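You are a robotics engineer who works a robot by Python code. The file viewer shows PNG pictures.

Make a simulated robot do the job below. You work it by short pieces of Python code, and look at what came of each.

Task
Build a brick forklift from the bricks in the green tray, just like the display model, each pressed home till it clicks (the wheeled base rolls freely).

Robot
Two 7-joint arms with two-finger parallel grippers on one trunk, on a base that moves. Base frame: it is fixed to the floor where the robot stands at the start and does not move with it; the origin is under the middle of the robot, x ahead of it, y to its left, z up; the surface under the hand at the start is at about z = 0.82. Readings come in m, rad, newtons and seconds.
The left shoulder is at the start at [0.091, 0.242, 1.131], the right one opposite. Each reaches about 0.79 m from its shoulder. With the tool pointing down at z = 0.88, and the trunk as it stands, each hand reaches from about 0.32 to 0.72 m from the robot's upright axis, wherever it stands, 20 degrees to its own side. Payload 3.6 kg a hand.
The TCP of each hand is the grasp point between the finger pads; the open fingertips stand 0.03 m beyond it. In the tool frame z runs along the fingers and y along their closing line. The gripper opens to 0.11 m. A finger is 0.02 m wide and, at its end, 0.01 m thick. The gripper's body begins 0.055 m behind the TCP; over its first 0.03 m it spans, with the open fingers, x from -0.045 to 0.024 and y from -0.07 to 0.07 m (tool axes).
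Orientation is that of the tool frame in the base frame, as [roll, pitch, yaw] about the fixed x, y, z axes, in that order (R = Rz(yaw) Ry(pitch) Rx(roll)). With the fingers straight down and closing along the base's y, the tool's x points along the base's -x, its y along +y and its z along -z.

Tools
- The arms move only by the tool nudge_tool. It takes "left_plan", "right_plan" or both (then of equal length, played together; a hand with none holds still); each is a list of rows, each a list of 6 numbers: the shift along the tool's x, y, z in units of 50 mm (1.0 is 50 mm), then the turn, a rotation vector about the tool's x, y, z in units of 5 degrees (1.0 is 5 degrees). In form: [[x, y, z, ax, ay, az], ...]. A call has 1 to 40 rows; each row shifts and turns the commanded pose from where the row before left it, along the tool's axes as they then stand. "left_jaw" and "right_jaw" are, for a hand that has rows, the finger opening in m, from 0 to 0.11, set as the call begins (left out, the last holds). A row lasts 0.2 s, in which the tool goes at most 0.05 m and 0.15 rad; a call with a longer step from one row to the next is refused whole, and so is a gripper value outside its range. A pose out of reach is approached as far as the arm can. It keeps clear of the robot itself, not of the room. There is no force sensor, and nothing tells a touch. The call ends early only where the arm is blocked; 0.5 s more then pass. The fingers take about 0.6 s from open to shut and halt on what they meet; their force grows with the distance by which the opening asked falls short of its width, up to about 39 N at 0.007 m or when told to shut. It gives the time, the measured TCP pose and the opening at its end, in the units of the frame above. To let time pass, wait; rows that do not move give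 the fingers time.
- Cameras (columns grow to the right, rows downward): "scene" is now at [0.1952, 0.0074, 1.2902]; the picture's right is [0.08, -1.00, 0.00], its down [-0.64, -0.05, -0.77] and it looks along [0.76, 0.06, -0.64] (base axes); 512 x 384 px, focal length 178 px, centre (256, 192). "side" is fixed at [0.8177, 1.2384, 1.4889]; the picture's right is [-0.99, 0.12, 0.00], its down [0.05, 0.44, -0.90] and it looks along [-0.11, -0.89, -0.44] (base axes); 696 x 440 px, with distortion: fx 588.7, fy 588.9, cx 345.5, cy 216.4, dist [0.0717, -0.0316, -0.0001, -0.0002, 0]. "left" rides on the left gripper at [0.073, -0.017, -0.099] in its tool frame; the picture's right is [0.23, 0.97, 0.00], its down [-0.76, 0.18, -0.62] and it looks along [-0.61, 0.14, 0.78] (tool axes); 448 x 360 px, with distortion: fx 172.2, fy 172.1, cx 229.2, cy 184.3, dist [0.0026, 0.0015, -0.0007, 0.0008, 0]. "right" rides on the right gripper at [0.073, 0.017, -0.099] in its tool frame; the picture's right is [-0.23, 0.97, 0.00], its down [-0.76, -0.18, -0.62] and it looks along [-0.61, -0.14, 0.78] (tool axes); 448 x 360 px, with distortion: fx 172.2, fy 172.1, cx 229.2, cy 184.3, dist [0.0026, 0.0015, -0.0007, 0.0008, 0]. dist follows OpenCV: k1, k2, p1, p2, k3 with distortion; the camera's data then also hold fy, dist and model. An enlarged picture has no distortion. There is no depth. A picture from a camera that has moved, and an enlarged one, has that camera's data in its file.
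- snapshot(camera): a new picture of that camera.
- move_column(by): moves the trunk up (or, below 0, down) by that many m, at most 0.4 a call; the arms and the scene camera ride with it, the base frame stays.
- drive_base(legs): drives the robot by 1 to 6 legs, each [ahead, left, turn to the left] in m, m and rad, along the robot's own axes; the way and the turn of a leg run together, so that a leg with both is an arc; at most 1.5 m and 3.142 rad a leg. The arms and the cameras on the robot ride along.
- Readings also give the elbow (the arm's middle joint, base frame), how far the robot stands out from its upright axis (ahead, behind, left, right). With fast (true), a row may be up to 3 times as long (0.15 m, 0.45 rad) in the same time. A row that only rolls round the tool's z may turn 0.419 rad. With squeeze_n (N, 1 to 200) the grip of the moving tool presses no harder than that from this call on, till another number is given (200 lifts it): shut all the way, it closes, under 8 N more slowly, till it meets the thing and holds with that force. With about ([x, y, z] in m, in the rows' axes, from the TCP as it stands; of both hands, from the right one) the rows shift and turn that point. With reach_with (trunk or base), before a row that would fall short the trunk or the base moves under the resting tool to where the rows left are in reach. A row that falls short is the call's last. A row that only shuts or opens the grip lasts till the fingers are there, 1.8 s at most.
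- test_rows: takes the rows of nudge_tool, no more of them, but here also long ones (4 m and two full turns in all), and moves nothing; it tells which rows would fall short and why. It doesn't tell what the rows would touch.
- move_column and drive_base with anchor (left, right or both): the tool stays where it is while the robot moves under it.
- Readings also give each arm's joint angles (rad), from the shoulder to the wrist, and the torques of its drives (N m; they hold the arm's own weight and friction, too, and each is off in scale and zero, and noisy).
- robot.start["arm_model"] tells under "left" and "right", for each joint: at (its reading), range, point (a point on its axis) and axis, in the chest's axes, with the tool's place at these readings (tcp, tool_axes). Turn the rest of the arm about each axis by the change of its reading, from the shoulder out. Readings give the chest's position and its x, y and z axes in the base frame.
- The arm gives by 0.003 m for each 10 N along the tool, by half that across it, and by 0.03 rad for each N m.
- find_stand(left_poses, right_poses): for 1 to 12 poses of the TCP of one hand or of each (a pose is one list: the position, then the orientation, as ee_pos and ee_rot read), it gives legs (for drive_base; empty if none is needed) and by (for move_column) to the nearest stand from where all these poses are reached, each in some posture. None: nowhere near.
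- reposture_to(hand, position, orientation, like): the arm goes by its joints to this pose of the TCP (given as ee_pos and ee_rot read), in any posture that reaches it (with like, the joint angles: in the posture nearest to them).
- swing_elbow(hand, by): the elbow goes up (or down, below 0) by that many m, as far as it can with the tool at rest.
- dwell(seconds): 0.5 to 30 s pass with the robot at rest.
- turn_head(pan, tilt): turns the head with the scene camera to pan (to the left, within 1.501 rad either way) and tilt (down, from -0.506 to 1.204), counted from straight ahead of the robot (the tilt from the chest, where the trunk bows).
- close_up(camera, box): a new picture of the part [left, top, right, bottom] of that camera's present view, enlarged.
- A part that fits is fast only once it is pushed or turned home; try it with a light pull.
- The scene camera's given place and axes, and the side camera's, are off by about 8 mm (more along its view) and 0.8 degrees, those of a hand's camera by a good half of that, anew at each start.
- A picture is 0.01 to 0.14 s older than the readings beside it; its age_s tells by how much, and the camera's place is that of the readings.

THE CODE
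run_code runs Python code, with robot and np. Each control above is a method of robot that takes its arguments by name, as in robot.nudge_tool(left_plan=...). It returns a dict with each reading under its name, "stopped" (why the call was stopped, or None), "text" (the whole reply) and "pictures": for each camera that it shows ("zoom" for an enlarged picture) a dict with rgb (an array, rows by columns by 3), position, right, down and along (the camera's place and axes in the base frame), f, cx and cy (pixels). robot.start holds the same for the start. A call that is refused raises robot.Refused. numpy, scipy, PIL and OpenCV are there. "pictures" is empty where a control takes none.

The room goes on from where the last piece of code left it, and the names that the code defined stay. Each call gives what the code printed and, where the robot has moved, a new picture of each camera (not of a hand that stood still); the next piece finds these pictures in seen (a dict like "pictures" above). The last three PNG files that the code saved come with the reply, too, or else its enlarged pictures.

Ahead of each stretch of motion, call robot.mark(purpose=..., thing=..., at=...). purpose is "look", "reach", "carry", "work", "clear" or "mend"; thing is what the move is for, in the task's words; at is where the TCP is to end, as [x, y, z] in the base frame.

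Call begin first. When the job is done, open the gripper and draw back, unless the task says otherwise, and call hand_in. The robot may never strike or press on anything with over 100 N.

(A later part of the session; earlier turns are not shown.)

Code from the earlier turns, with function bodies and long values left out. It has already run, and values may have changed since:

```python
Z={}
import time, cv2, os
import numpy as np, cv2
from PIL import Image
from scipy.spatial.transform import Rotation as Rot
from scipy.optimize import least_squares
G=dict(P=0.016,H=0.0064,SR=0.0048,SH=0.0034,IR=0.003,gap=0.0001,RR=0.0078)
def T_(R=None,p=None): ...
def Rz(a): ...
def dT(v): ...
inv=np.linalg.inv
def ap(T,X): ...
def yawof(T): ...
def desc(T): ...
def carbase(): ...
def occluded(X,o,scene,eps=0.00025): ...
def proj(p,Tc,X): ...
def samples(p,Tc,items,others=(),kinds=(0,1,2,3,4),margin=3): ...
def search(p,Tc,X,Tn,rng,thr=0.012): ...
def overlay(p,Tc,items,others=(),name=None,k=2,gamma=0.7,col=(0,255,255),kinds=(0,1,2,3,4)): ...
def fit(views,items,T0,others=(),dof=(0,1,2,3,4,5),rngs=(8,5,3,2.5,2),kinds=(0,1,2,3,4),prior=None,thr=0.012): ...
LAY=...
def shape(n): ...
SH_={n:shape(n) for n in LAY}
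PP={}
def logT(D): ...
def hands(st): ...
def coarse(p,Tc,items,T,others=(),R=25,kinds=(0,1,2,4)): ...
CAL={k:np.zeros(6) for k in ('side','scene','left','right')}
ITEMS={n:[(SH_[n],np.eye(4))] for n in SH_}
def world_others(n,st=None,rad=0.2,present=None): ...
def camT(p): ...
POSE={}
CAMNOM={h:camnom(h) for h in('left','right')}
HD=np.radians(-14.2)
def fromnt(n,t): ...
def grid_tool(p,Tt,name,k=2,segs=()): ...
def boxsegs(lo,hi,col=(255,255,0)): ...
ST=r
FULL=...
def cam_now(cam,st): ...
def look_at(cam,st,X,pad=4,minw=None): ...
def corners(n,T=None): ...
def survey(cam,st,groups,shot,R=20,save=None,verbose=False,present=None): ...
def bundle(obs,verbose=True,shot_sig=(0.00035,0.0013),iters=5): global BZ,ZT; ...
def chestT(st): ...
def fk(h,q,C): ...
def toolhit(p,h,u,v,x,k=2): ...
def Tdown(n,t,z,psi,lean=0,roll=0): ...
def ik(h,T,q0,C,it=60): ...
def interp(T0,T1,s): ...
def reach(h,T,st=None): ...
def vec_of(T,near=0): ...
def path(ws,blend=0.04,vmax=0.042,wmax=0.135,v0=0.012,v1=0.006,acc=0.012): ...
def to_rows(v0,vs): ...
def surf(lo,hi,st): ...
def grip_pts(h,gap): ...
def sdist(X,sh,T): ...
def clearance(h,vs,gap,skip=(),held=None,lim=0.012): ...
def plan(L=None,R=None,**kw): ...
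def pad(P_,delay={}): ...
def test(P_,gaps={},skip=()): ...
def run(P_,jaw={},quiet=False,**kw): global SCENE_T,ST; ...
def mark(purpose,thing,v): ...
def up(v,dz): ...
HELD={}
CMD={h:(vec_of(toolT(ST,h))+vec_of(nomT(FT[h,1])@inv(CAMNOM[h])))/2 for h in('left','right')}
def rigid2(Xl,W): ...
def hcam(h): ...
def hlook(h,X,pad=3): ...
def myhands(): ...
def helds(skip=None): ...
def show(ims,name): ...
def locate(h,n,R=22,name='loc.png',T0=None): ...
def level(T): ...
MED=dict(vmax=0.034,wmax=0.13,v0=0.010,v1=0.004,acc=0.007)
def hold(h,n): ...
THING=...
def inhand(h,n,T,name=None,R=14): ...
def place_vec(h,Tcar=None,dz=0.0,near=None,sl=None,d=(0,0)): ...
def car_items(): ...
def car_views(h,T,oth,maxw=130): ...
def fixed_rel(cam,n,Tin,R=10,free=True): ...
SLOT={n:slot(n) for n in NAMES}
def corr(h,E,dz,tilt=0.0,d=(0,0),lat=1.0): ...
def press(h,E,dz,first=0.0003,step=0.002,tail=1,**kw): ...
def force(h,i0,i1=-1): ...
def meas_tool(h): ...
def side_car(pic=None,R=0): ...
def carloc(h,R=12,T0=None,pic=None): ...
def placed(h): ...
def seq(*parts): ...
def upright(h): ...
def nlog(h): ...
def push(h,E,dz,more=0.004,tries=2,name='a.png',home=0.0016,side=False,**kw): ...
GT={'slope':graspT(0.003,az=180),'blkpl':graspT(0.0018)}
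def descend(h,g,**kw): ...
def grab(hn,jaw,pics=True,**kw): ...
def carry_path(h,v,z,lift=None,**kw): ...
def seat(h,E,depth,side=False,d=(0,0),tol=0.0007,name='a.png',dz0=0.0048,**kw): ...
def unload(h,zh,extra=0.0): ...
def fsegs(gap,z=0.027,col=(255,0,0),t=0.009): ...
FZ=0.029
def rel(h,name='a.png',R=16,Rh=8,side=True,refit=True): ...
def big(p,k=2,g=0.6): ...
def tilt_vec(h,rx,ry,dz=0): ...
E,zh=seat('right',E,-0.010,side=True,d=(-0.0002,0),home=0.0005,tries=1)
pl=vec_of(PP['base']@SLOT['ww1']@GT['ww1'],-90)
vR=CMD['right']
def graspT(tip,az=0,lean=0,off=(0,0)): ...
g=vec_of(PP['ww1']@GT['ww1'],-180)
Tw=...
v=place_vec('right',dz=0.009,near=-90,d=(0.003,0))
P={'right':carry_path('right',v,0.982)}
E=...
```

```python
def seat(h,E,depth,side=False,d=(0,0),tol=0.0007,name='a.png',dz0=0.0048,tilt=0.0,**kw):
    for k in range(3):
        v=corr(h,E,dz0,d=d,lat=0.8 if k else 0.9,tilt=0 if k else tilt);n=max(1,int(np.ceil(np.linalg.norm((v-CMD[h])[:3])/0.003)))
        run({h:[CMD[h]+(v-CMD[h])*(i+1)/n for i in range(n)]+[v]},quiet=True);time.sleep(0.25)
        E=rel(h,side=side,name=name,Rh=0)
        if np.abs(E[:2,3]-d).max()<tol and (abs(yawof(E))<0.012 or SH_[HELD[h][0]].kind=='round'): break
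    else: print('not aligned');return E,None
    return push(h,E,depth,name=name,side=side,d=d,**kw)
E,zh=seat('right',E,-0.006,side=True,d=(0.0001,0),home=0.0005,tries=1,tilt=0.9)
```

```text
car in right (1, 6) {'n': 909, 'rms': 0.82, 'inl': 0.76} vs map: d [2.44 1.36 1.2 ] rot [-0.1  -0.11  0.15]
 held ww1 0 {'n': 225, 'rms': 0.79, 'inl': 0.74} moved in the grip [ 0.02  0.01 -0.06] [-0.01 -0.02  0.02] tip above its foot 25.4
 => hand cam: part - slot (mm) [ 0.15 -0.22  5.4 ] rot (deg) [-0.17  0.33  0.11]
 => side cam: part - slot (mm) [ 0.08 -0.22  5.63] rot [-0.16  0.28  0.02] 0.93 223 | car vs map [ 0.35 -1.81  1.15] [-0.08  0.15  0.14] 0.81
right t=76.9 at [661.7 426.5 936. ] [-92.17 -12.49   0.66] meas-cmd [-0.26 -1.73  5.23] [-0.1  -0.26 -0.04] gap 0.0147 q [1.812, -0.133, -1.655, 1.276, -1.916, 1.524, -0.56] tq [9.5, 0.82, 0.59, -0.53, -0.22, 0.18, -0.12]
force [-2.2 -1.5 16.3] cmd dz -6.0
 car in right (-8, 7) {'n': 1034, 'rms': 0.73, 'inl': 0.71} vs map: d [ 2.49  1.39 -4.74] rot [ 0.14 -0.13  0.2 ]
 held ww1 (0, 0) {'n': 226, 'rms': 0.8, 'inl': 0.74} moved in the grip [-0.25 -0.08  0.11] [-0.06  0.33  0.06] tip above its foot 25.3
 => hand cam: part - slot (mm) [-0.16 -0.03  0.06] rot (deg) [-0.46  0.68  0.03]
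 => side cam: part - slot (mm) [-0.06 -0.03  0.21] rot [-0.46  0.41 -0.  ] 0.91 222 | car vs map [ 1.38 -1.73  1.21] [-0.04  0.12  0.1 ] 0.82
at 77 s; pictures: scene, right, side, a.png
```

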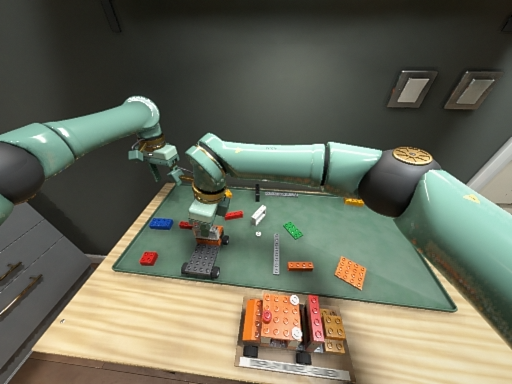

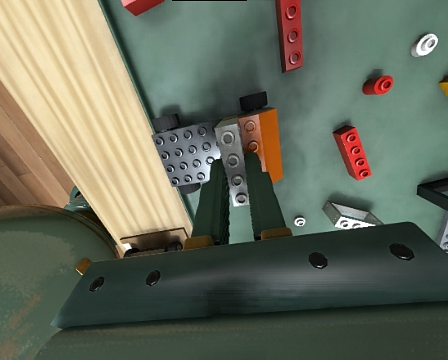

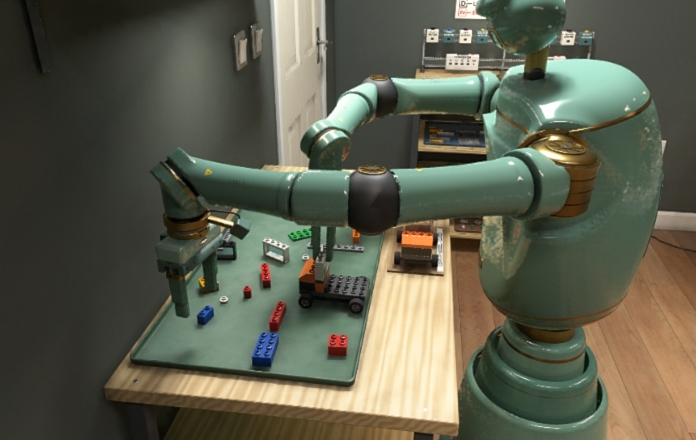

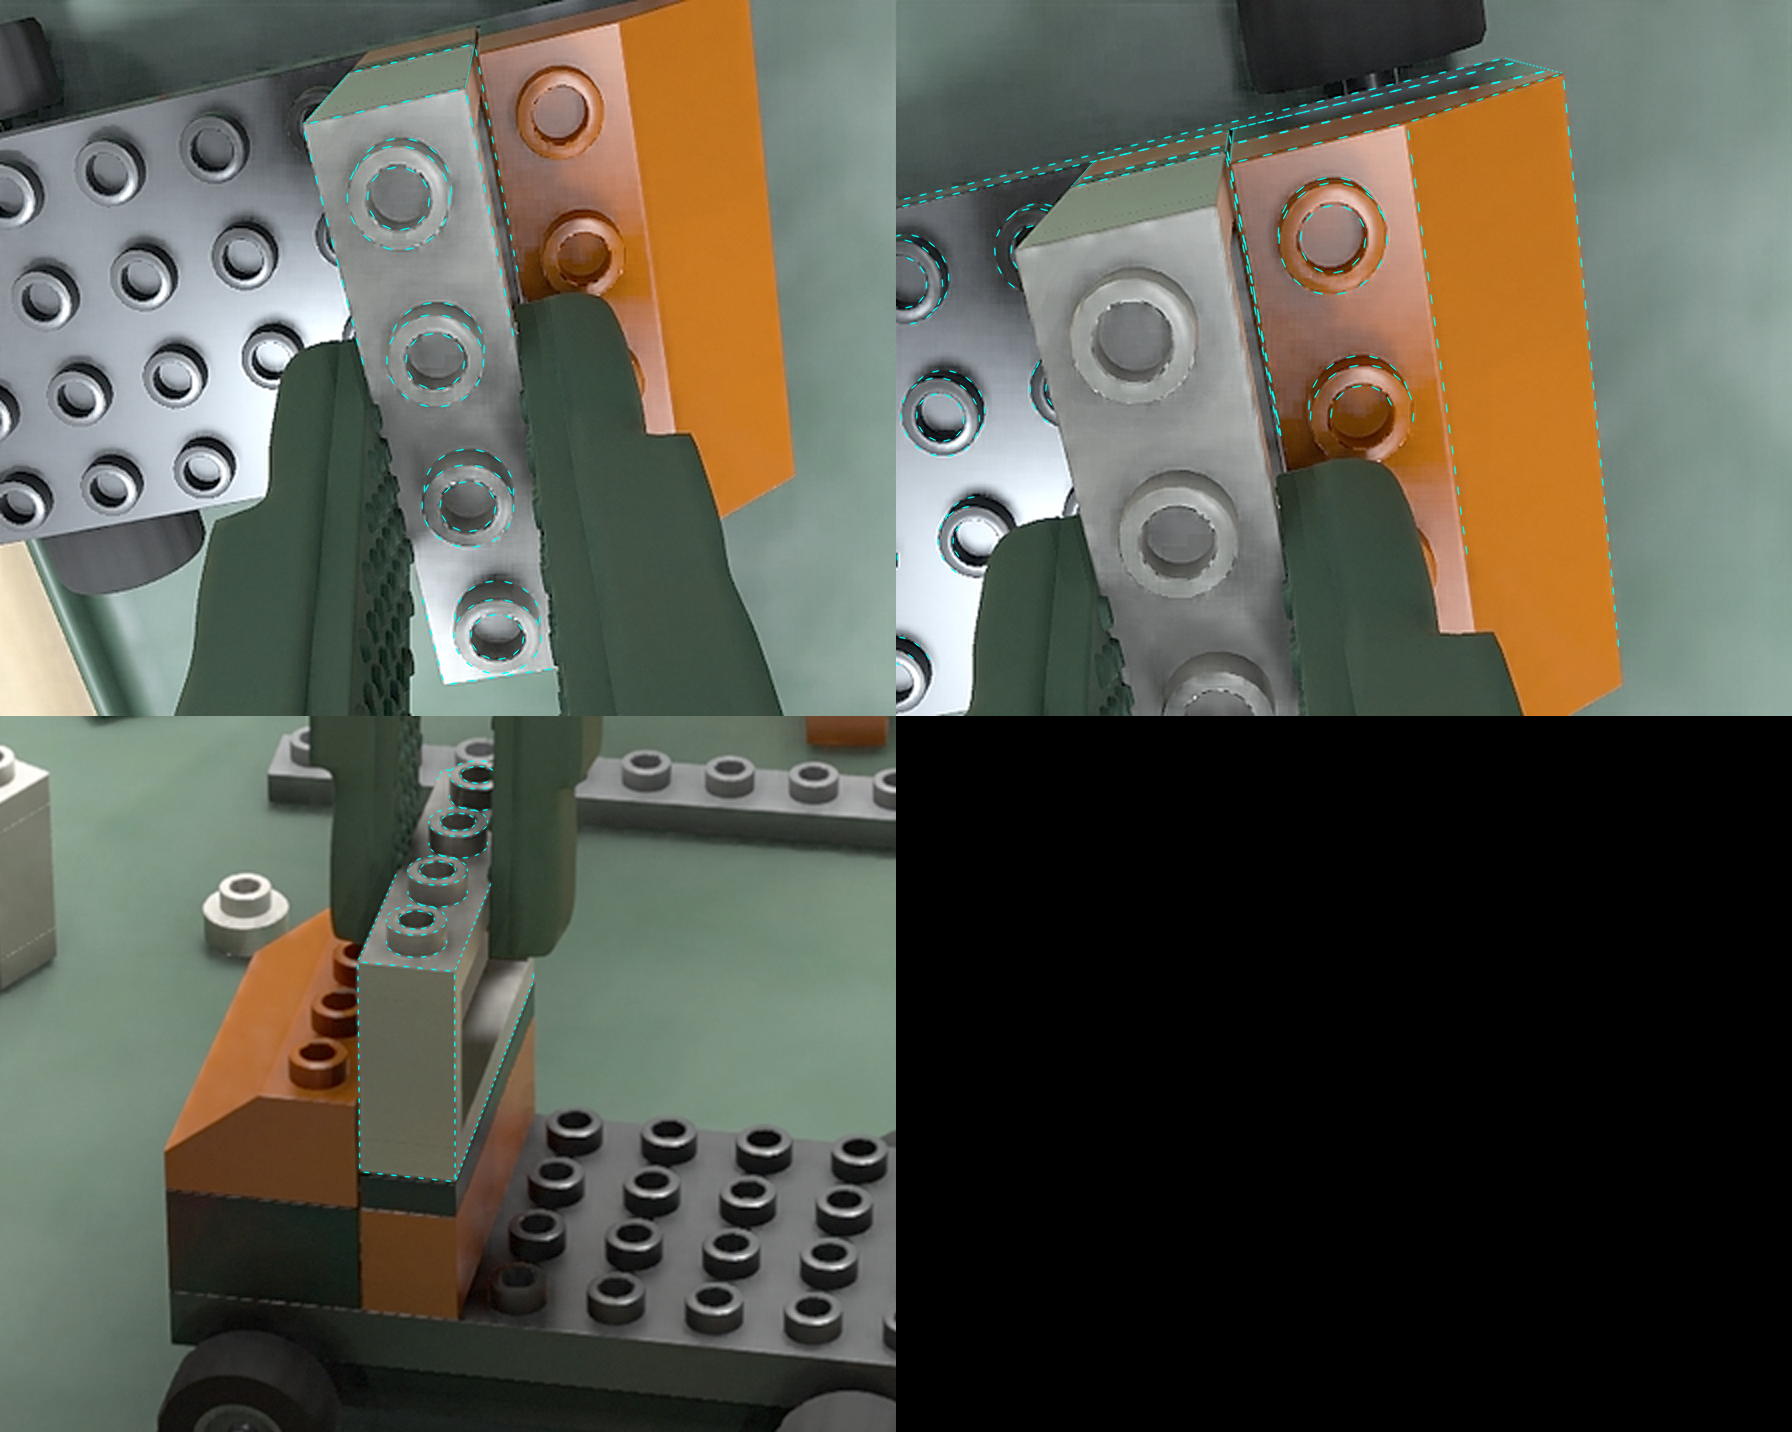

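```python
mark('clear',THING['ww1'],up(CMD['right'],0.04))
unload('right',zh,-0.0003);placed('right');vR=CMD['right']
for h,dx in(('right',0.0015),('left',0.001)): CAL[h][:3]+=CAMNOM[h][:3,:3].T@np.array([dx,0,0])
def graspT(tip,az=0,lean=0,off=(0,0)):
    R=Rz(np.radians(az+180))@np.diag([-1.,1,-1])@Rot.from_euler('y',-np.radians(lean)).as_matrix()
    c_=np.array([off[0],off[1],tip+0.0095*abs(np.sin(np.radians(lean)))]);return T_(R,c_-R@np.array([0,0,FZ]))
GT['greyR']=graspT(0.0042,off=(-0.024,0))
g=vec_of(PP['greyR']@GT['greyR'],0);print(g,clearance('right',[g],0.028))
P={'right':[vR]*2+path([vR,up(vR,0.045),up(g,0.085),up(g,0.022)],**MED,blend=0.025)}
if test(P,{'right':0.028}):
    mark('reach',THING['greyR'],g);run(P,{'right':0.028});time.sleep(0.3);side_car('b.png')
    Tg=locate('right','greyR',name='a.png')
```

```text
[ 0.69128349  0.24455446  0.85737592 -0.26948292 -0.         -0.        ] {'tray': (4.2, 'finger', 0.0), 'greyR': (6.3, 'finger', 0.0)}
rows 20 every row is in reach
 clear right {'base': (3.8, 'finger', 2.0)}
right t=82.3 at [691. 243. 878.] [-0.39 -0.23  0.02] meas-cmd [-0.29 -1.52 -1.38] [-0.12 -0.23  0.02] gap 0.0285 q [1.873, 0.258, -1.909, 1.595, -1.902, 1.496, -2.244] tq [15.88, 0.66, 5.89, -0.95, 0.0, -0.06, -0.07]
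 car by side cam: moved [0.58 0.2 ] -0.06 {'n': 1517, 'rms': 0.61, 'inl': 0.77} at [0.64  0.437 0.856]
right greyR shift (1, -8) 0.57 {'n': 430, 'rms': 0.82, 'inl': 0.72} d(n,t,z) [-2.14  1.13 -1.4 ] rot [-0.   -0.01  0.23]
at 82 s; pictures: scene, right, side, b.png, a.png
```

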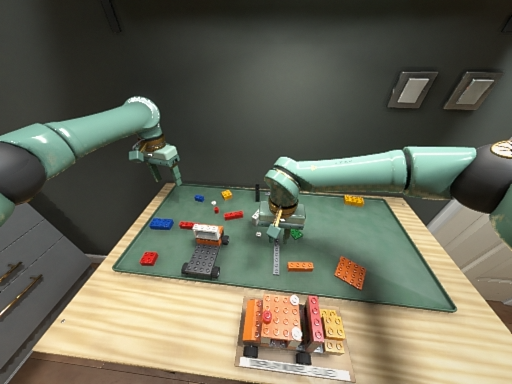

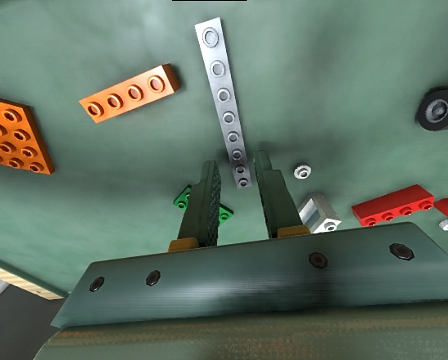

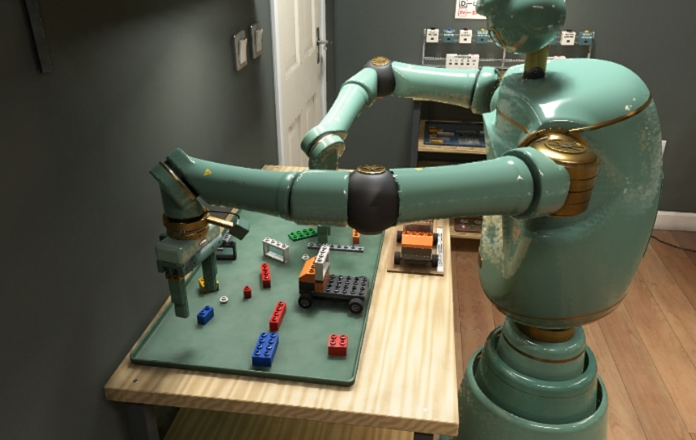

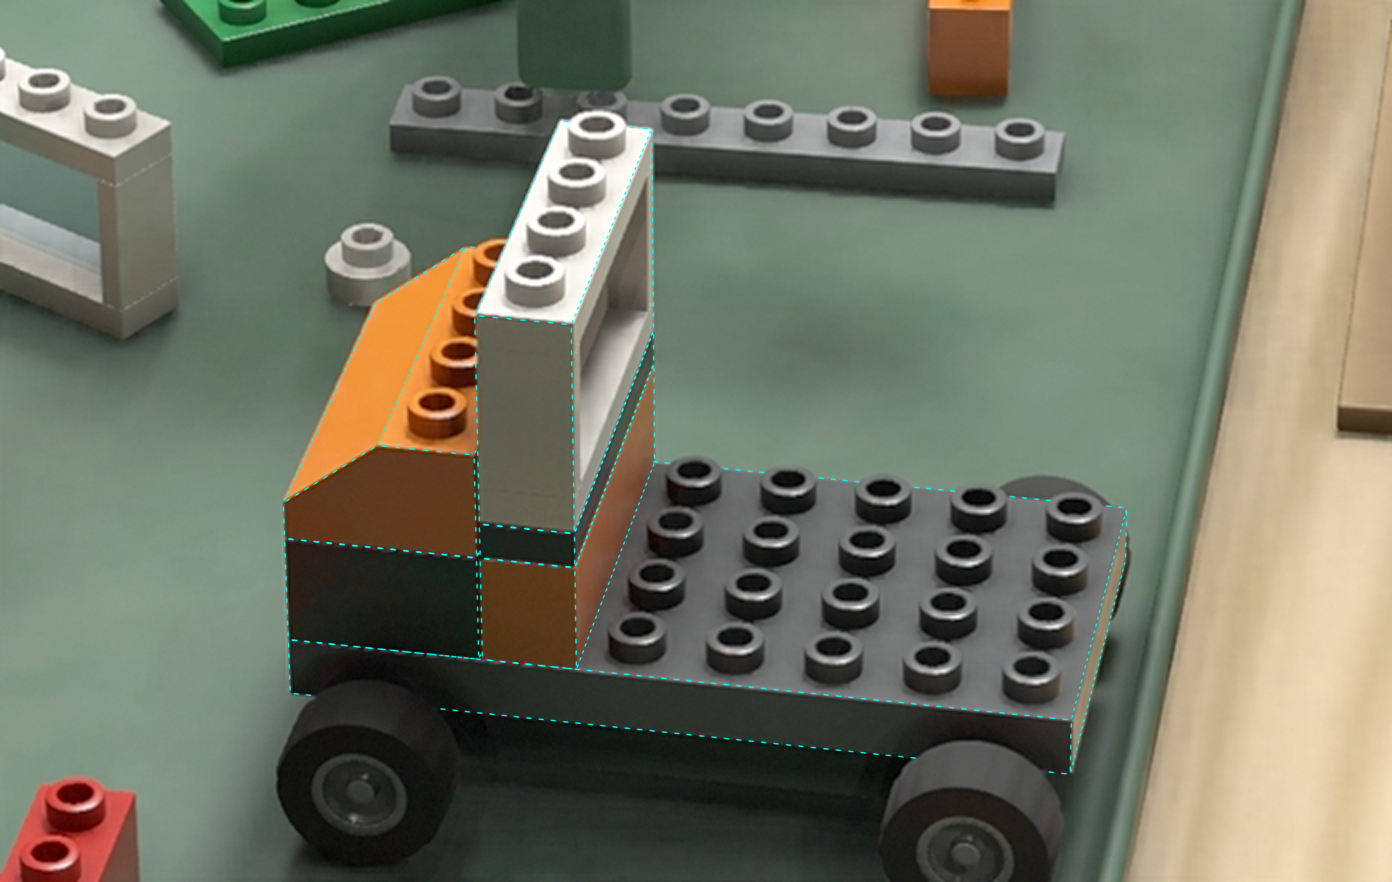

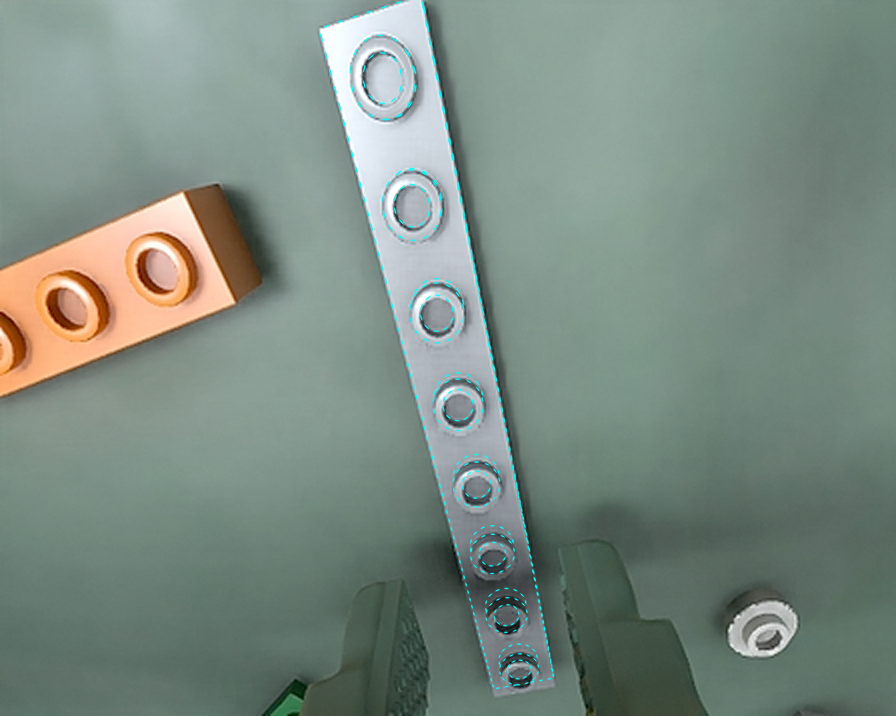

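```python
lib7 = r'''
def tiles(h,X,maxw=100,pad=6):
    W,H,f,cx,cy=FULL[h];uv=proj(dict(f=f,cx=cx,cy=cy),hcam(h),X);ok=(uv[:,0]>0)&(uv[:,0]<W)&(uv[:,1]>0)&(uv[:,1]<H);X,uv=X[ok],uv[ok]
    ext=uv.max(0)-uv.min(0);k=int(ext[0]/W<ext[1]/H);n=int(np.clip(np.ceil(ext[k]/(maxw*(H/W if k else 1))),1,3));e=np.linspace(uv[:,k].min()-1e-6,uv[:,k].max()+1e-6,n+1)
    return [hlook(h,X[(uv[:,k]>=e[i])&(uv[:,k]<e[i+1])],pad) for i in range(n)][::-1]
def mfit(V,Tc,items,T0,oth,prior,R,starts=(0,-0.002,0.002),pts=None):
    best=None;c0=T0[:3,3] if pts is None else pts;d=c0-Tc[:3,3];d/=np.linalg.norm(d)
    for s in starts:
        T=T0.copy();T[:3,3]+=d*s;sh=0
        if R: T,sh,sc=coarse(V[0],Tc,items,T,oth,R)
        T,info=fit([(p,Tc) for p in V],items,T,oth,rngs=(7,4,3,2.5),prior=prior)
        if best is None or info['inl']>best[1]['inl']+0.015: best=(T,info,sh)
    return best
def locate(h,n,R=22,name='loc.png',T0=None):
    T0=PP[n] if T0 is None else T0;rd=SH_[n].kind=='round'
    V=tiles(h,corners(n,T0),pad=7);Tc=hcam(h);oth=(world_others(n) if n in PP else [])+myhands()
    T,info,sh=mfit(V,Tc,ITEMS[n],T0,oth,[0.0006 if rd else 0.002]*3+[0.001,0.001,0.0001 if rd else 0.02],R,starts=(0,) if rd else (0,-0.002,0.002))
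    print(h,n,'shift',sh,info,'d(n,t,z)',np.round(np.r_[Rz(-HD)@(T[:3,3]-T0[:3,3])]*1000,2),'rot',np.round(np.degrees(logT(inv(T0)@T)[3:]),2),'| finger tip in its frame',np.round((inv(T)@Tdown(*CMD[h])@[0,0,FZ,1])[:3]*1000,2))
    if name: show([overlay(p,Tc,[(SH_[n],T)],oth,k=2) for p in V[:2]],name)
    return T
def rel(h,name='a.png',R=16,Rh=8,side=True,refit=True,ptilt=0.002):
    n,Th=HELD[h];Tt=Tdown(*CMD[h]);Tc=hcam(h);T0=Tt@Th;rd=SH_[n].kind=='round'
    T,ims=carloc(h,R)
    V=tiles(h,corners(n,T0),pad=7);Z['held']=V[0];oth=myhands()+[(s,T@T_(None,[0,0,-0.0015])@t) for s,t in car_items()]
    T1,info,sh=mfit(V,Tc,ITEMS[n],T0,oth,[0.0004 if rd else 0.0006]*3+[ptilt,ptilt,0.0001 if rd else 0.02],Rh,starts=(0,))
    if not refit: T1=T0
    D=inv(T0)@T1;HELD[h]=(n,inv(Tt)@T1);print(' held',n,sh,info,'moved in the grip',np.round(D[:3,3]*1000,2),np.round(np.degrees(logT(D)[3:]),2),'tip above its foot %.1f'%((inv(T1)@Tt@[0,0,FZ,1])[2]*1000))
    E=inv(T@SLOT[n])@T1;print(' => hand cam: part - slot (mm)',np.round(E[:3,3]*1000,2),'rot (deg)',np.round(np.degrees(logT(E)[3:]),2))
    ims=[overlay(p,Tc,[(SH_[n],T1)],oth,k=2) for p in V[:2]]+ims[:1]
    if side: ims.append(fixed_rel('side',n,inv(T)@T1))
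    if name: show(ims,name)
    return E
def inhand(h,n,T,name=None,R=14):
    Tt=Tdown(*CMD[h]);V=tiles(h,corners(n,T),pad=7);Tc=hcam(h);oth=myhands();rd=SH_[n].kind=='round'
    T1,info,sh=mfit(V,Tc,ITEMS[n],T,oth,[0.0005 if rd else 0.001]*3+[0.003,0.003,0.0001 if rd else 0.02],R,starts=(0,))
    HELD[h]=(n,inv(Tt)@T1);print('in hand',h,n,sh,info,desc(HELD[h][1]),'tip above its foot %.1f'%((inv(T1)@Tt@[0,0,FZ,1])[2]*1000))
    if name: show([overlay(p,Tc,[(SH_[n],T1)],oth,k=2) for p in V[:2]],name)
'''
open('lib7.py','w').write(lib7); exec(lib7)
Tg=locate('right','greyR',name='a.png')
```

```text
right greyR shift (5, -7) {'n': 481, 'rms': 0.84, 'inl': 0.65} d(n,t,z) [-1.72  1.2   1.32] rot [0.53 0.36 0.16] | finger tip in its frame [-25.88   1.49  24.71]
at 82 s; pictures: a.png
```

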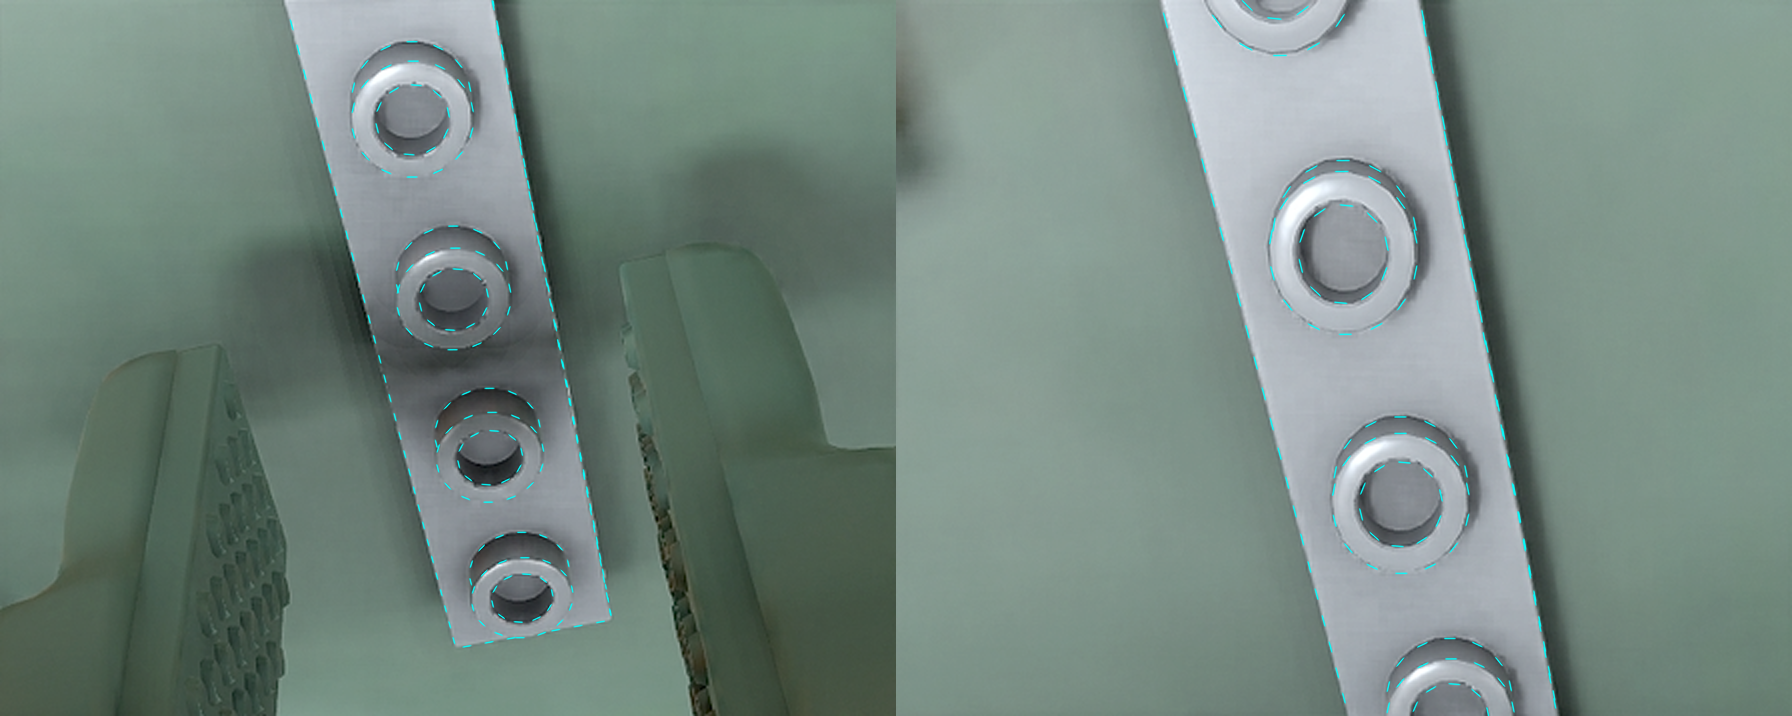

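```python
def level_at(T,pt):
    L=level(T);L[:3,3]+=ap(T,np.array([pt]))[0]-ap(L,np.array([pt]))[0];return L
PP['greyR']=level_at(Tg,[-0.024,0,0]);g=vec_of(PP['greyR']@GT['greyR'],0)
run({'right':descend('right',g)+[g]});time.sleep(0.3)
Tg=locate('right','greyR',name=None)
p=look_at('side',ST,corners('greyR'));Tw_=meas_tool('right')@inv(Tdown(*CMD['right']))@Tg
Ts_,info=fit([(p,camT(p))],ITEMS['greyR'],POSE['greyR'],hands(ST)+[(s,PP['base']@t) for s,t in car_items()],dof=(0,1,5),rngs=(3,2));print(info)
Tt=Ts_@inv(Tg)@Tdown(*CMD['right'])
a=grid_tool(p,Tt,'a.png',5,fsegs(0.028,z=FZ));uv=(proj(p,camT(p),ap(Tt,np.array([[0,0,0.02]])))[0]*5).astype(int)
Image.fromarray(a[max(0,uv[1]-450):uv[1]+450,max(0,uv[0]-500):uv[0]+500]).save('a.png')
```

```text
right t=83.5 at [690.6 244.  858.7] [-0.39 -0.11  0.02] meas-cmd [ 0.99 -1.87 -0.14] [-0.28 -0.11  0.02] gap 0.0285 q [1.834, 0.246, -1.925, 1.58, -1.925, 1.463, -2.224] tq [16.61, 1.5, 5.68, -0.63, 0.06, 0.03, -0.08]
right greyR shift (-4, -4) {'n': 465, 'rms': 0.92, 'inl': 0.65} d(n,t,z) [-0.83 -0.79 -0.25] rot [1.77 0.48 0.22] | finger tip in its frame [-24.86  -0.57   4.26]
{'n': 337, 'rms': 0.5, 'inl': 0.81}
at 83 s; pictures: scene, right, side, a.png
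```

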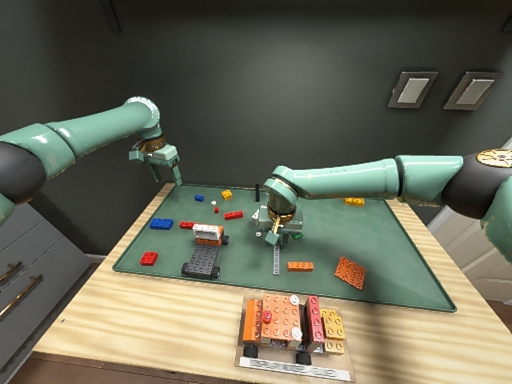

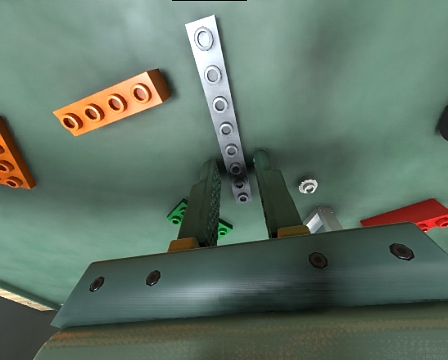

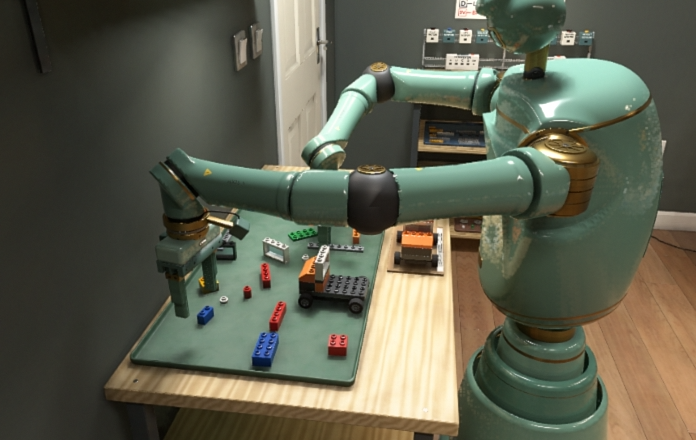

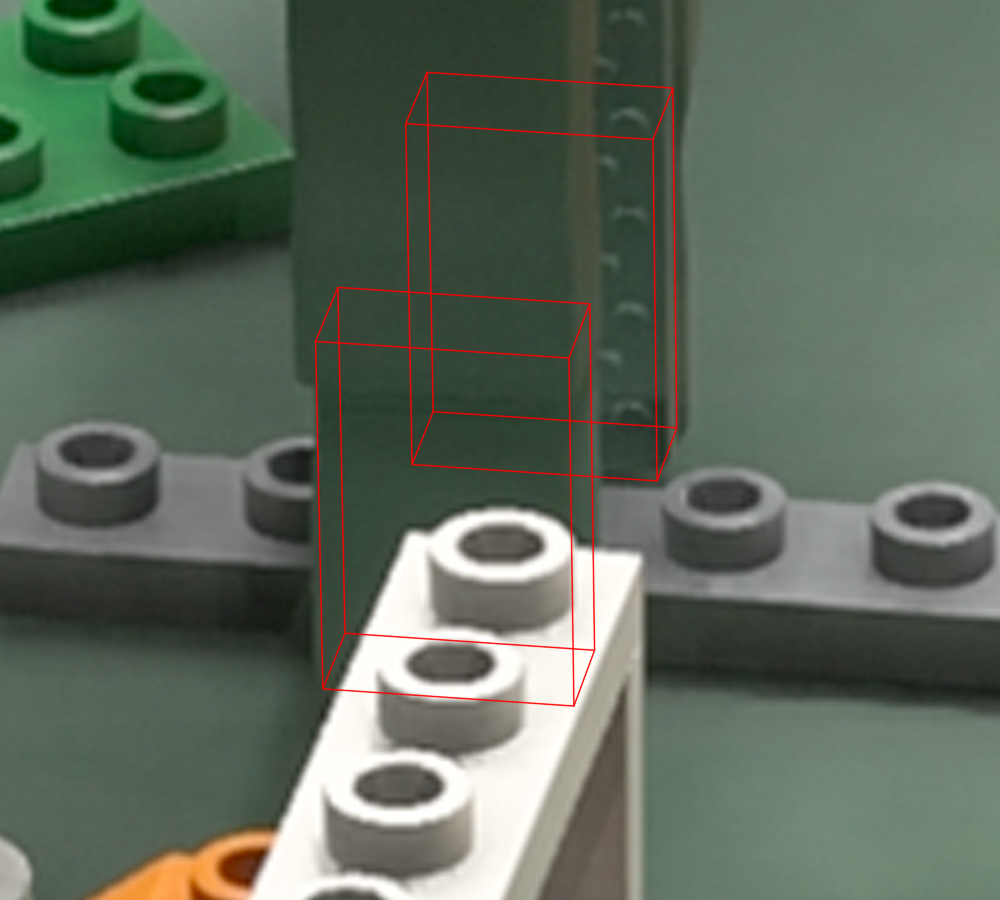

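```python
lib8 = r'''
def fit(views,items,T0,others=(),dof=(0,1,2,3,4,5),rngs=(8,5,3,2.5,2),kinds=(0,1,2,3,4),prior=None,thr=0.012,sig=2.0):
    T=T0.copy();dof=list(dof);info={}
    for rng in rngs:
        obs=[]
        for p,Tc in views:
            X,Tn,K,I=samples(p,Tc,[(s,T@t) for s,t in items],others,kinds)
            if len(X)<3: continue
            q,n,ok,b=search(p,Tc,X,Tn,rng,thr)
            if ok.sum(): obs.append((p,Tc,ap(inv(T),X[ok]),q[ok],n[ok],np.minimum(1,np.sqrt(b[ok]/0.04)),len(X)))
        if not obs: return T,dict(n=0,rms=9,inl=0)
        w0=np.concatenate([o[5] for o in obs]);c_=max(0.6,rng/4)
        res=lambda Tt:np.concatenate([((proj(p,Tc,ap(Tt,Xl))-q)*n).sum(1) for p,Tc,Xl,q,n,w,_ in obs])
        r=res(T);J=np.stack([(res(T@dT(np.eye(6)[i]*1e-6))-r)/1e-6 for i in dof],1);x=np.zeros(len(dof))
        pw=1/np.array(prior)[dof]**2 if prior is not None else np.full(len(dof),1e-3);d0=logT(inv(T0)@T)[dof]
        for it in range(12):
            w=w0**2/(1+((r+J@x)/c_)**2)/sig**2
            x=-np.linalg.solve((J.T*w)@J+np.diag(pw),(J.T*w)@r+pw*d0)
        v=np.zeros(6);v[dof]=x;T=T@dT(v);r=res(T)
        info=dict(n=len(r),rms=round(float(np.sqrt(np.mean(r**2))),2),inl=round(float((np.abs(r)<0.8).sum()/sum(o[-1] for o in obs)),2))
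    return T,info
'''
open('lib8.py','w').write(lib8); exec(lib8)
Tg=locate('right','greyR',name=None)
grab({'right':('greyR',level_at(Tg,[-0.024,0,0]))},{'right':0.0})
```

```text
right greyR shift (-4, -4) {'n': 458, 'rms': 1.03, 'inl': 0.54} d(n,t,z) [-0.95 -0.59  0.11] rot [0.   0.01 0.19] | finger tip in its frame [-24.95  -0.5    4.08]
right t=84.0 at [689.  244.8 858.6] [ 0.07 -0.17 -0.03] meas-cmd [-0.56 -1.02 -0.24] [ 0.18 -0.17 -0.03] gap 0.0147 q [1.836, 0.248, -1.925, 1.581, -1.923, 1.463, -2.232] tq [16.19, 0.32, 5.82, -0.86, 0.08, 0.07, -0.1]
in hand right greyR (3, 4) {'n': 398, 'rms': 1.0, 'inl': 0.54} p(mm)=[24.54 -0.06 32.42] rpy=[-1.7989e+02 -1.7000e-01  2.6000e-01] tip above its foot 3.3
at 84 s; pictures: scene, right, side, g_right.png
```

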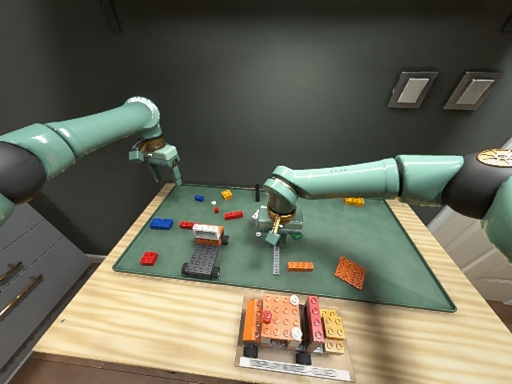

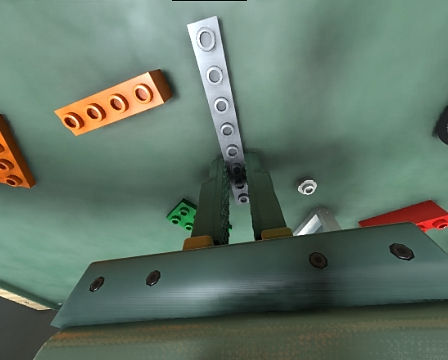

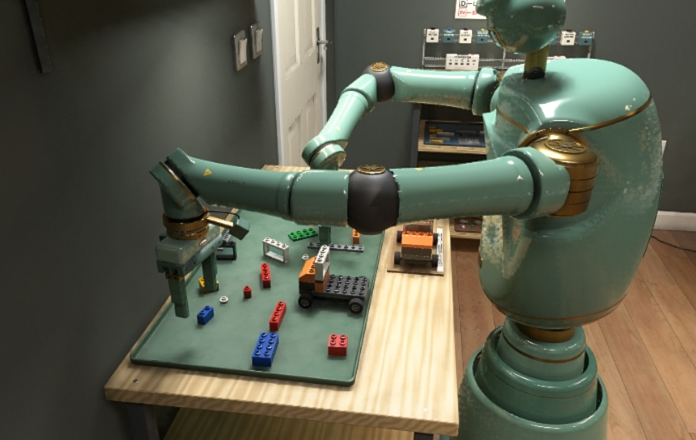

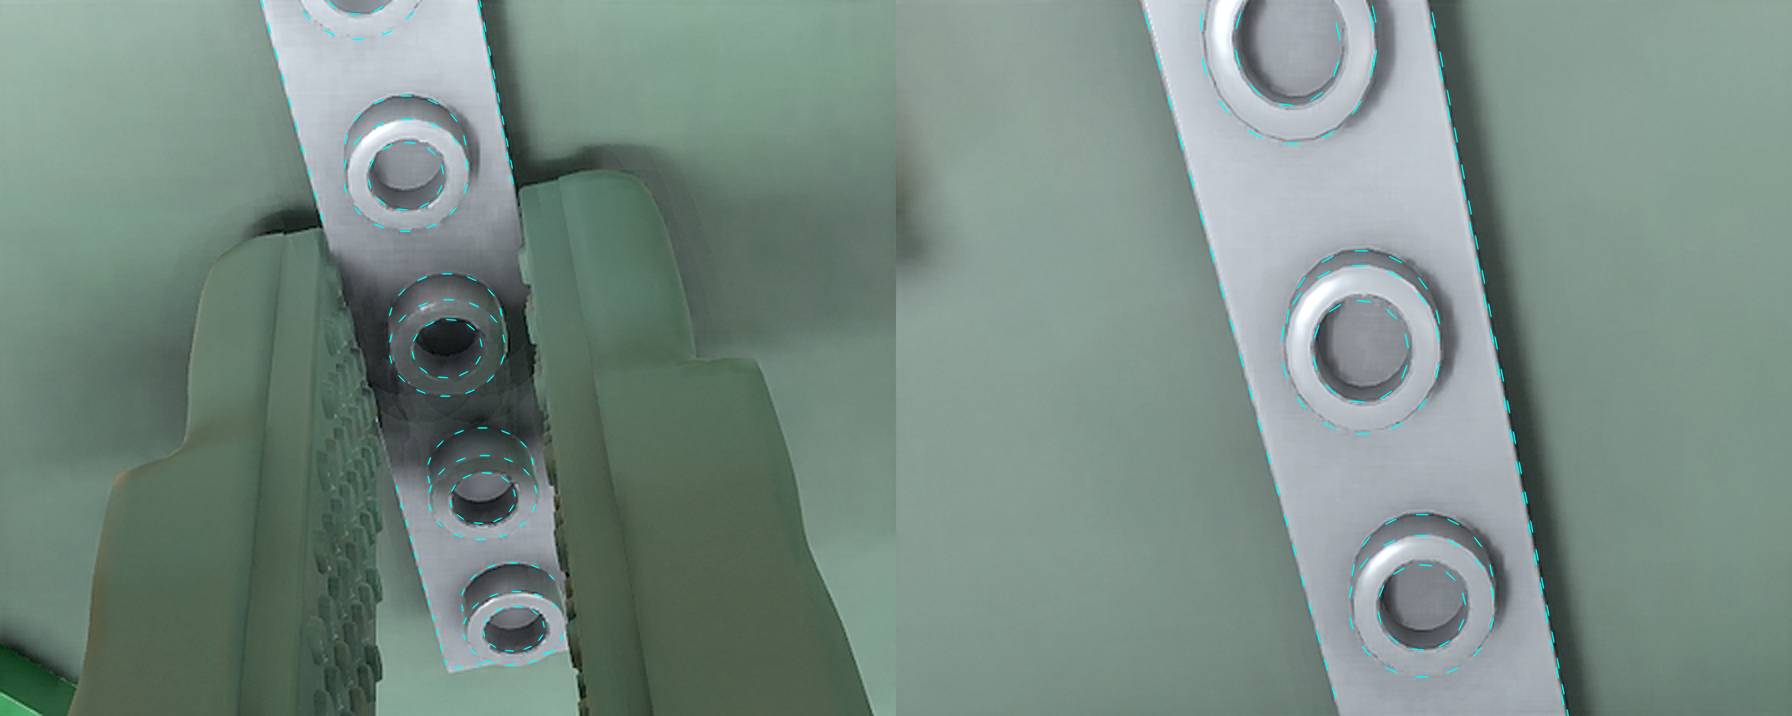

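```python
def dimfit(sets,keys,verbose=True):
    """sets: list of (views,Tc,itemsfunc,T,others)"""
    base=dict(G);obs=[]
    for V,Tc,mk,T,oth in sets:
        def pts():
            it=mk();return np.concatenate([ap(t,s.E) for s,t in it]),np.concatenate([s.Tn@t[:3,:3].T for s,t in it]),it
        X,Tn,it=pts();J=[]
        for k in keys:
            G[k]=base[k]+1e-8;J.append((pts()[0]-X)/1e-8);G.update(base)
        o=[]
        for p in V:
            Xw=ap(T,X);uv=proj(p,Tc,Xw);h,w=p['rgb'].shape[:2]
            ok=(uv[:,0]>4)&(uv[:,0]<w-4)&(uv[:,1]>4)&(uv[:,1]<h-4)&~occluded(Xw,Tc[:3,3],[(s,T@t) for s,t in it]+oth)
            idx=np.where(ok)[0];q,n,o2,b=search(p,Tc,Xw[idx],Tn[idx]@T[:3,:3].T,3,0.02);o.append((p,idx[o2],q[o2],n[o2]))
        obs.append((X,J,Tc,T,o))
    def res(x):
        r=[]
        for i,(X,J,Tc,T,o) in enumerate(obs):
            Xn=X+sum(j*v*1e-3 for j,v in zip(J,x[:len(keys)]));v=x[len(keys)+6*i:][:6]*np.r_[[1e-3]*3,[1e-2]*3]
            for p,idx,q,n in o: r.append(((proj(p,Tc,ap(T@dT(v),Xn[idx]))-q)*n).sum(1))
        return np.concatenate(r)
    s=least_squares(res,np.zeros(len(keys)+6*len(obs)),loss='cauchy',f_scale=0.5)
    for k,v in zip(keys,s.x): G[k]=base[k]+v*1e-3
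    print({k:round(float(G[k]*1000),3) for k in keys},'inl',np.mean(np.abs(s.fun)<0.8).round(2))
    return [(V,Tc,mk,T@dT(s.x[len(keys)+6*i:][:6]*np.r_[[1e-3]*3,[1e-2]*3]),oth) for i,(V,Tc,mk,T,oth) in enumerate(sets)]
G0=dict(G);Tc=hcam('right');Tg=Tdown(*CMD['right'])@HELD['right'][1]
To2=locate('right','or2',name=None)
sets=[(tiles('right',corners('greyR',Tg),pad=7),Tc,lambda:[(shape('greyR'),np.eye(4))],Tg,myhands()),(tiles('right',corners('or2',To2),pad=7),Tc,lambda:[(shape('or2'),np.eye(4))],To2,myhands())]
for i in range(3): sets=dimfit(sets,['SR','SH','IR','gap'])
for s_,T in zip(sets,(Tg,To2)): print(desc(inv(Tdown(*CMD['right']))@s_[3]),np.round(logT(inv(T)@s_[3])*1000,2))
show([overlay(p,Tc,[(shape('greyR'),sets[0][3])],myhands(),k=2) for p in sets[0][0]]+[overlay(sets[1][0][0],Tc,[(shape('or2'),sets[1][3])],myhands(),k=2)],'a.png')
```

```text
right or2 shift (-8, -22) {'n': 240, 'rms': 1.11, 'inl': 0.55} d(n,t,z) [-2.3   1.18  1.37] rot [-0.    0.01 -0.27] | finger tip in its frame [-69.31 -56.45   4.29]
{'SR': 4.668, 'SH': 4.187, 'IR': 2.966, 'gap': 0.24} inl 0.82
{'SR': 4.625, 'SH': 4.23, 'IR': 2.987, 'gap': 0.236} inl 0.81
{'SR': 4.601, 'SH': 4.253, 'IR': 2.991, 'gap': 0.233} inl 0.84
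p(mm)=[24.45 -0.3  32.92] rpy=[-177.82   -0.75    0.21] [-0.09  0.24 -0.5  36.23 10.05  0.73]
p(mm)=[ 64.14 -62.65  34.32] rpy=[-179.71   -0.33   -4.84] [-0.11  0.57 -1.02  5.08  5.6   0.12]
at 84 s; pictures: a.png
```

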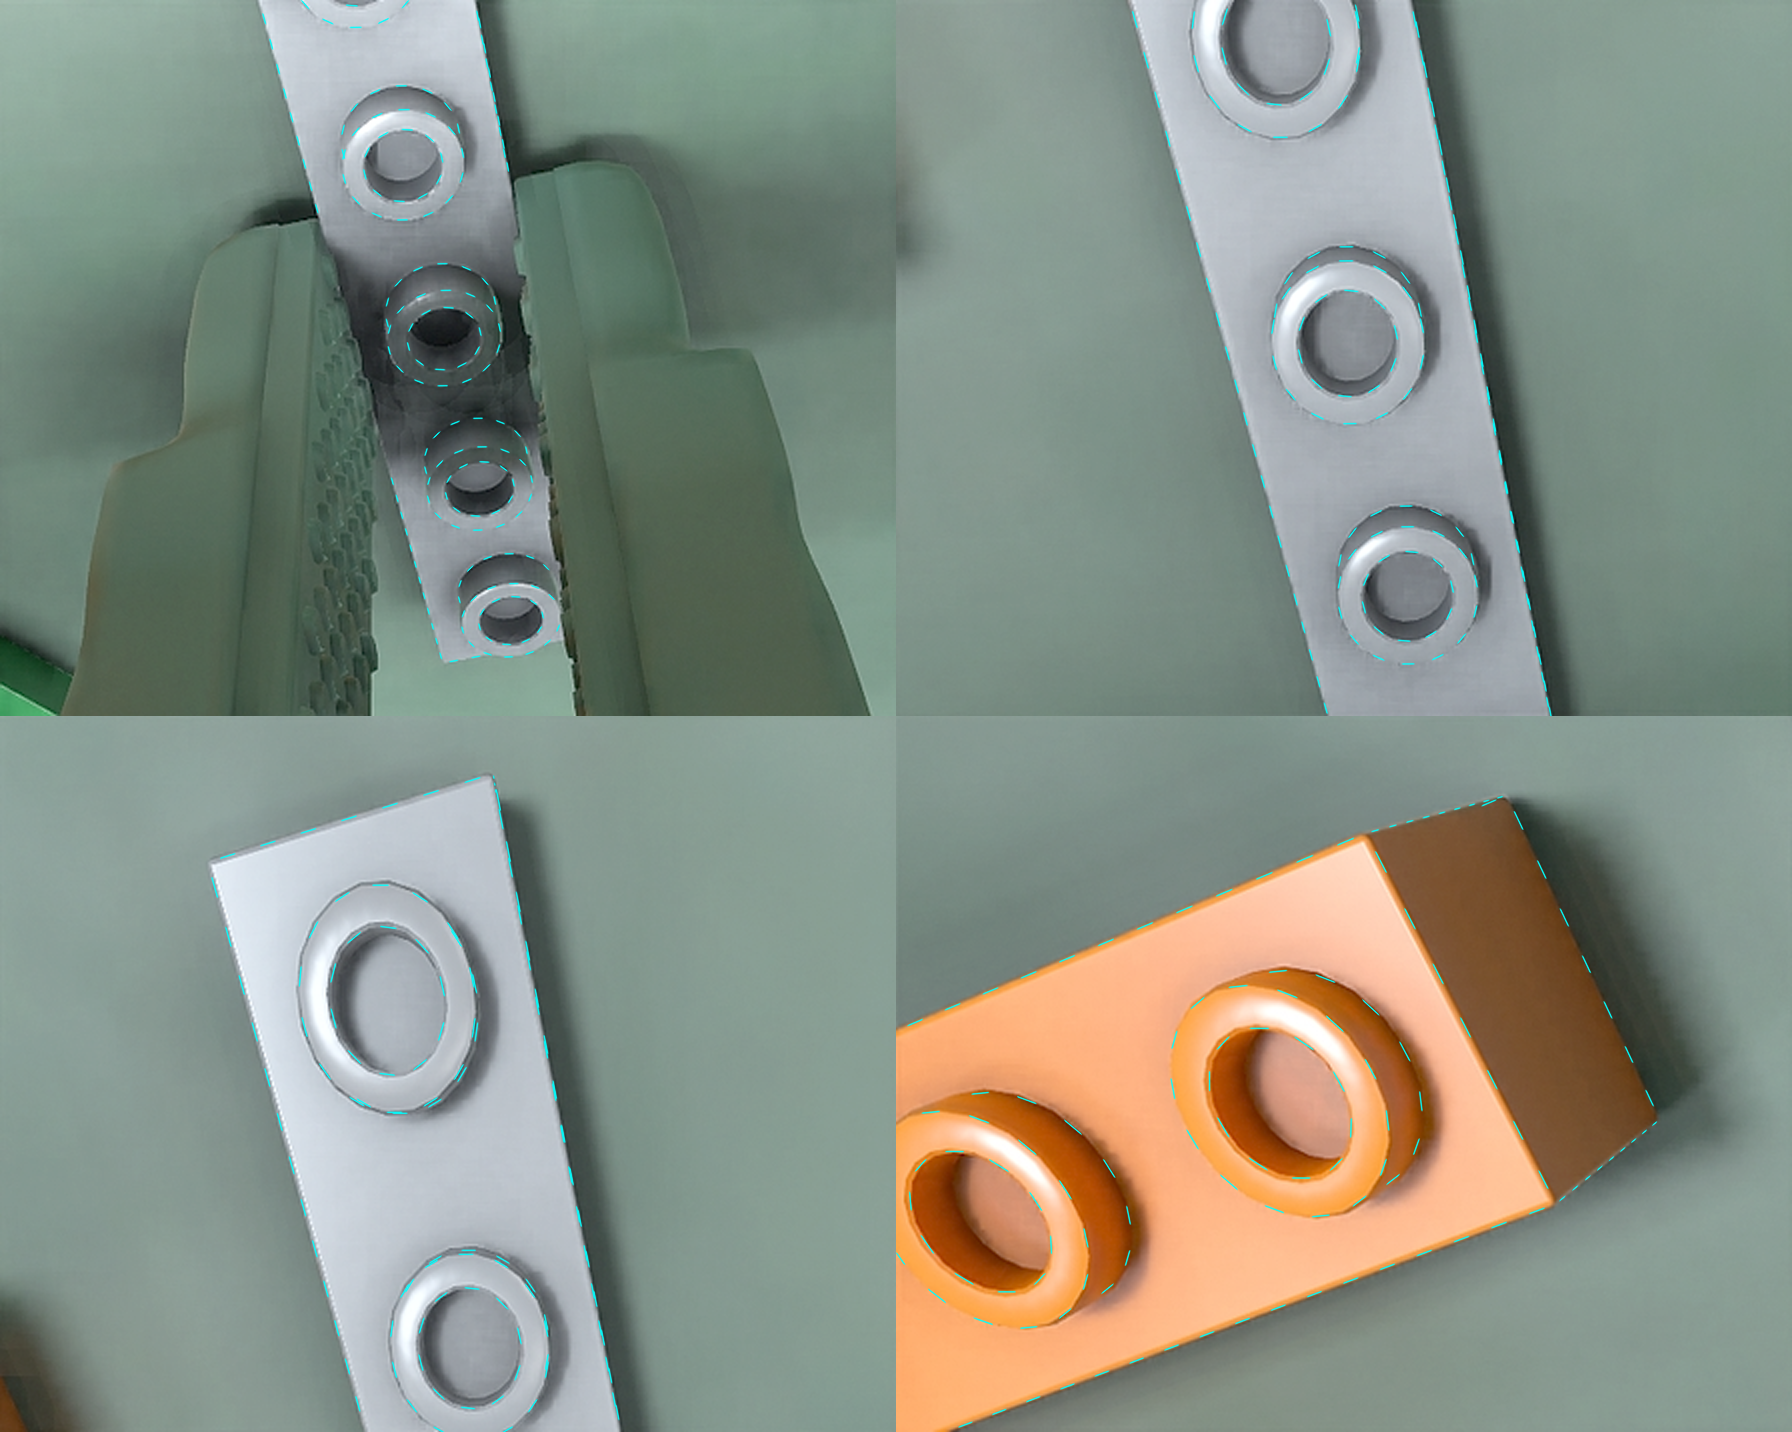

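```python
G.update(SR=0.00466,SH=0.00415,IR=0.00293,gap=0.00026)
for n in LAY: SH_[n]=shape(n)
SH_['base']=carbase()
for n in SH_: ITEMS[n]=[(SH_[n],np.eye(4))]
ITEMS['base']=car_items()
SLOT['greyR']=T_(None,[0.048,0.024,0]);SLOT['greyL']=T_(None,[0.048,-0.024,0])   # car +y is the robot's right
upright('right')
v=place_vec('right',dz=0.010,near=0,d=(0.005,0));print(v)
a=CMD['right'].copy();a[2]=0.925;a[0]-=0.01;b=v.copy();b[2]=0.928;b[0]-=0.012;m=(a+b)/2;m[0]=b[0];m[1]=0.33
P={'right':path([CMD['right'],a,m,b,v],**MED,blend=0.022)}
if test(P):
    mark('carry',THING['greyR'],place_vec('right',near=0));run(P);time.sleep(0.3);E=rel('right',ptilt=0.01)
```

```text
[ 0.61239229  0.46246602  0.89865972 -1.94073631 -0.         -0.        ]
rows 13 every row is in reach
 clear right {'base': (5.5, 'held', 12.0)}
right t=87.1 at [613.7 462.2 896.8] [-2.11 -0.    0.15] meas-cmd [ 1.29 -0.3  -1.86] [-0.17 -0.    0.15] gap 0.0147 q [1.859, -0.407, -1.845, 1.091, -1.826, 1.599, -2.098] tq [13.25, 1.68, 4.57, -1.99, 0.06, -0.04, -0.14]
 car in right (-6, 0) {'n': 498, 'rms': 0.73, 'inl': 0.72} vs map: d [2.48 0.14 1.41] rot [-0.47  0.19  0.35]
 held greyR (0, 0) {'n': 402, 'rms': 0.73, 'inl': 0.69} moved in the grip [-0.03  0.17 -0.13] [1.32 0.46 0.01] tip above its foot 3.4
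 => hand cam: part - slot (mm) [  2.32 -48.34   8.43] rot (deg) [ 1.79  0.27 -0.34]
 => side cam: part - slot (mm) [  2.4  -48.35   8.45] rot [ 1.8   0.34 -0.34] 0.87 338 | car vs map [-0.03 -0.22  0.12] [-0.06  0.08  0.11] 0.77
at 87 s; pictures: scene, right, side, a.png
```

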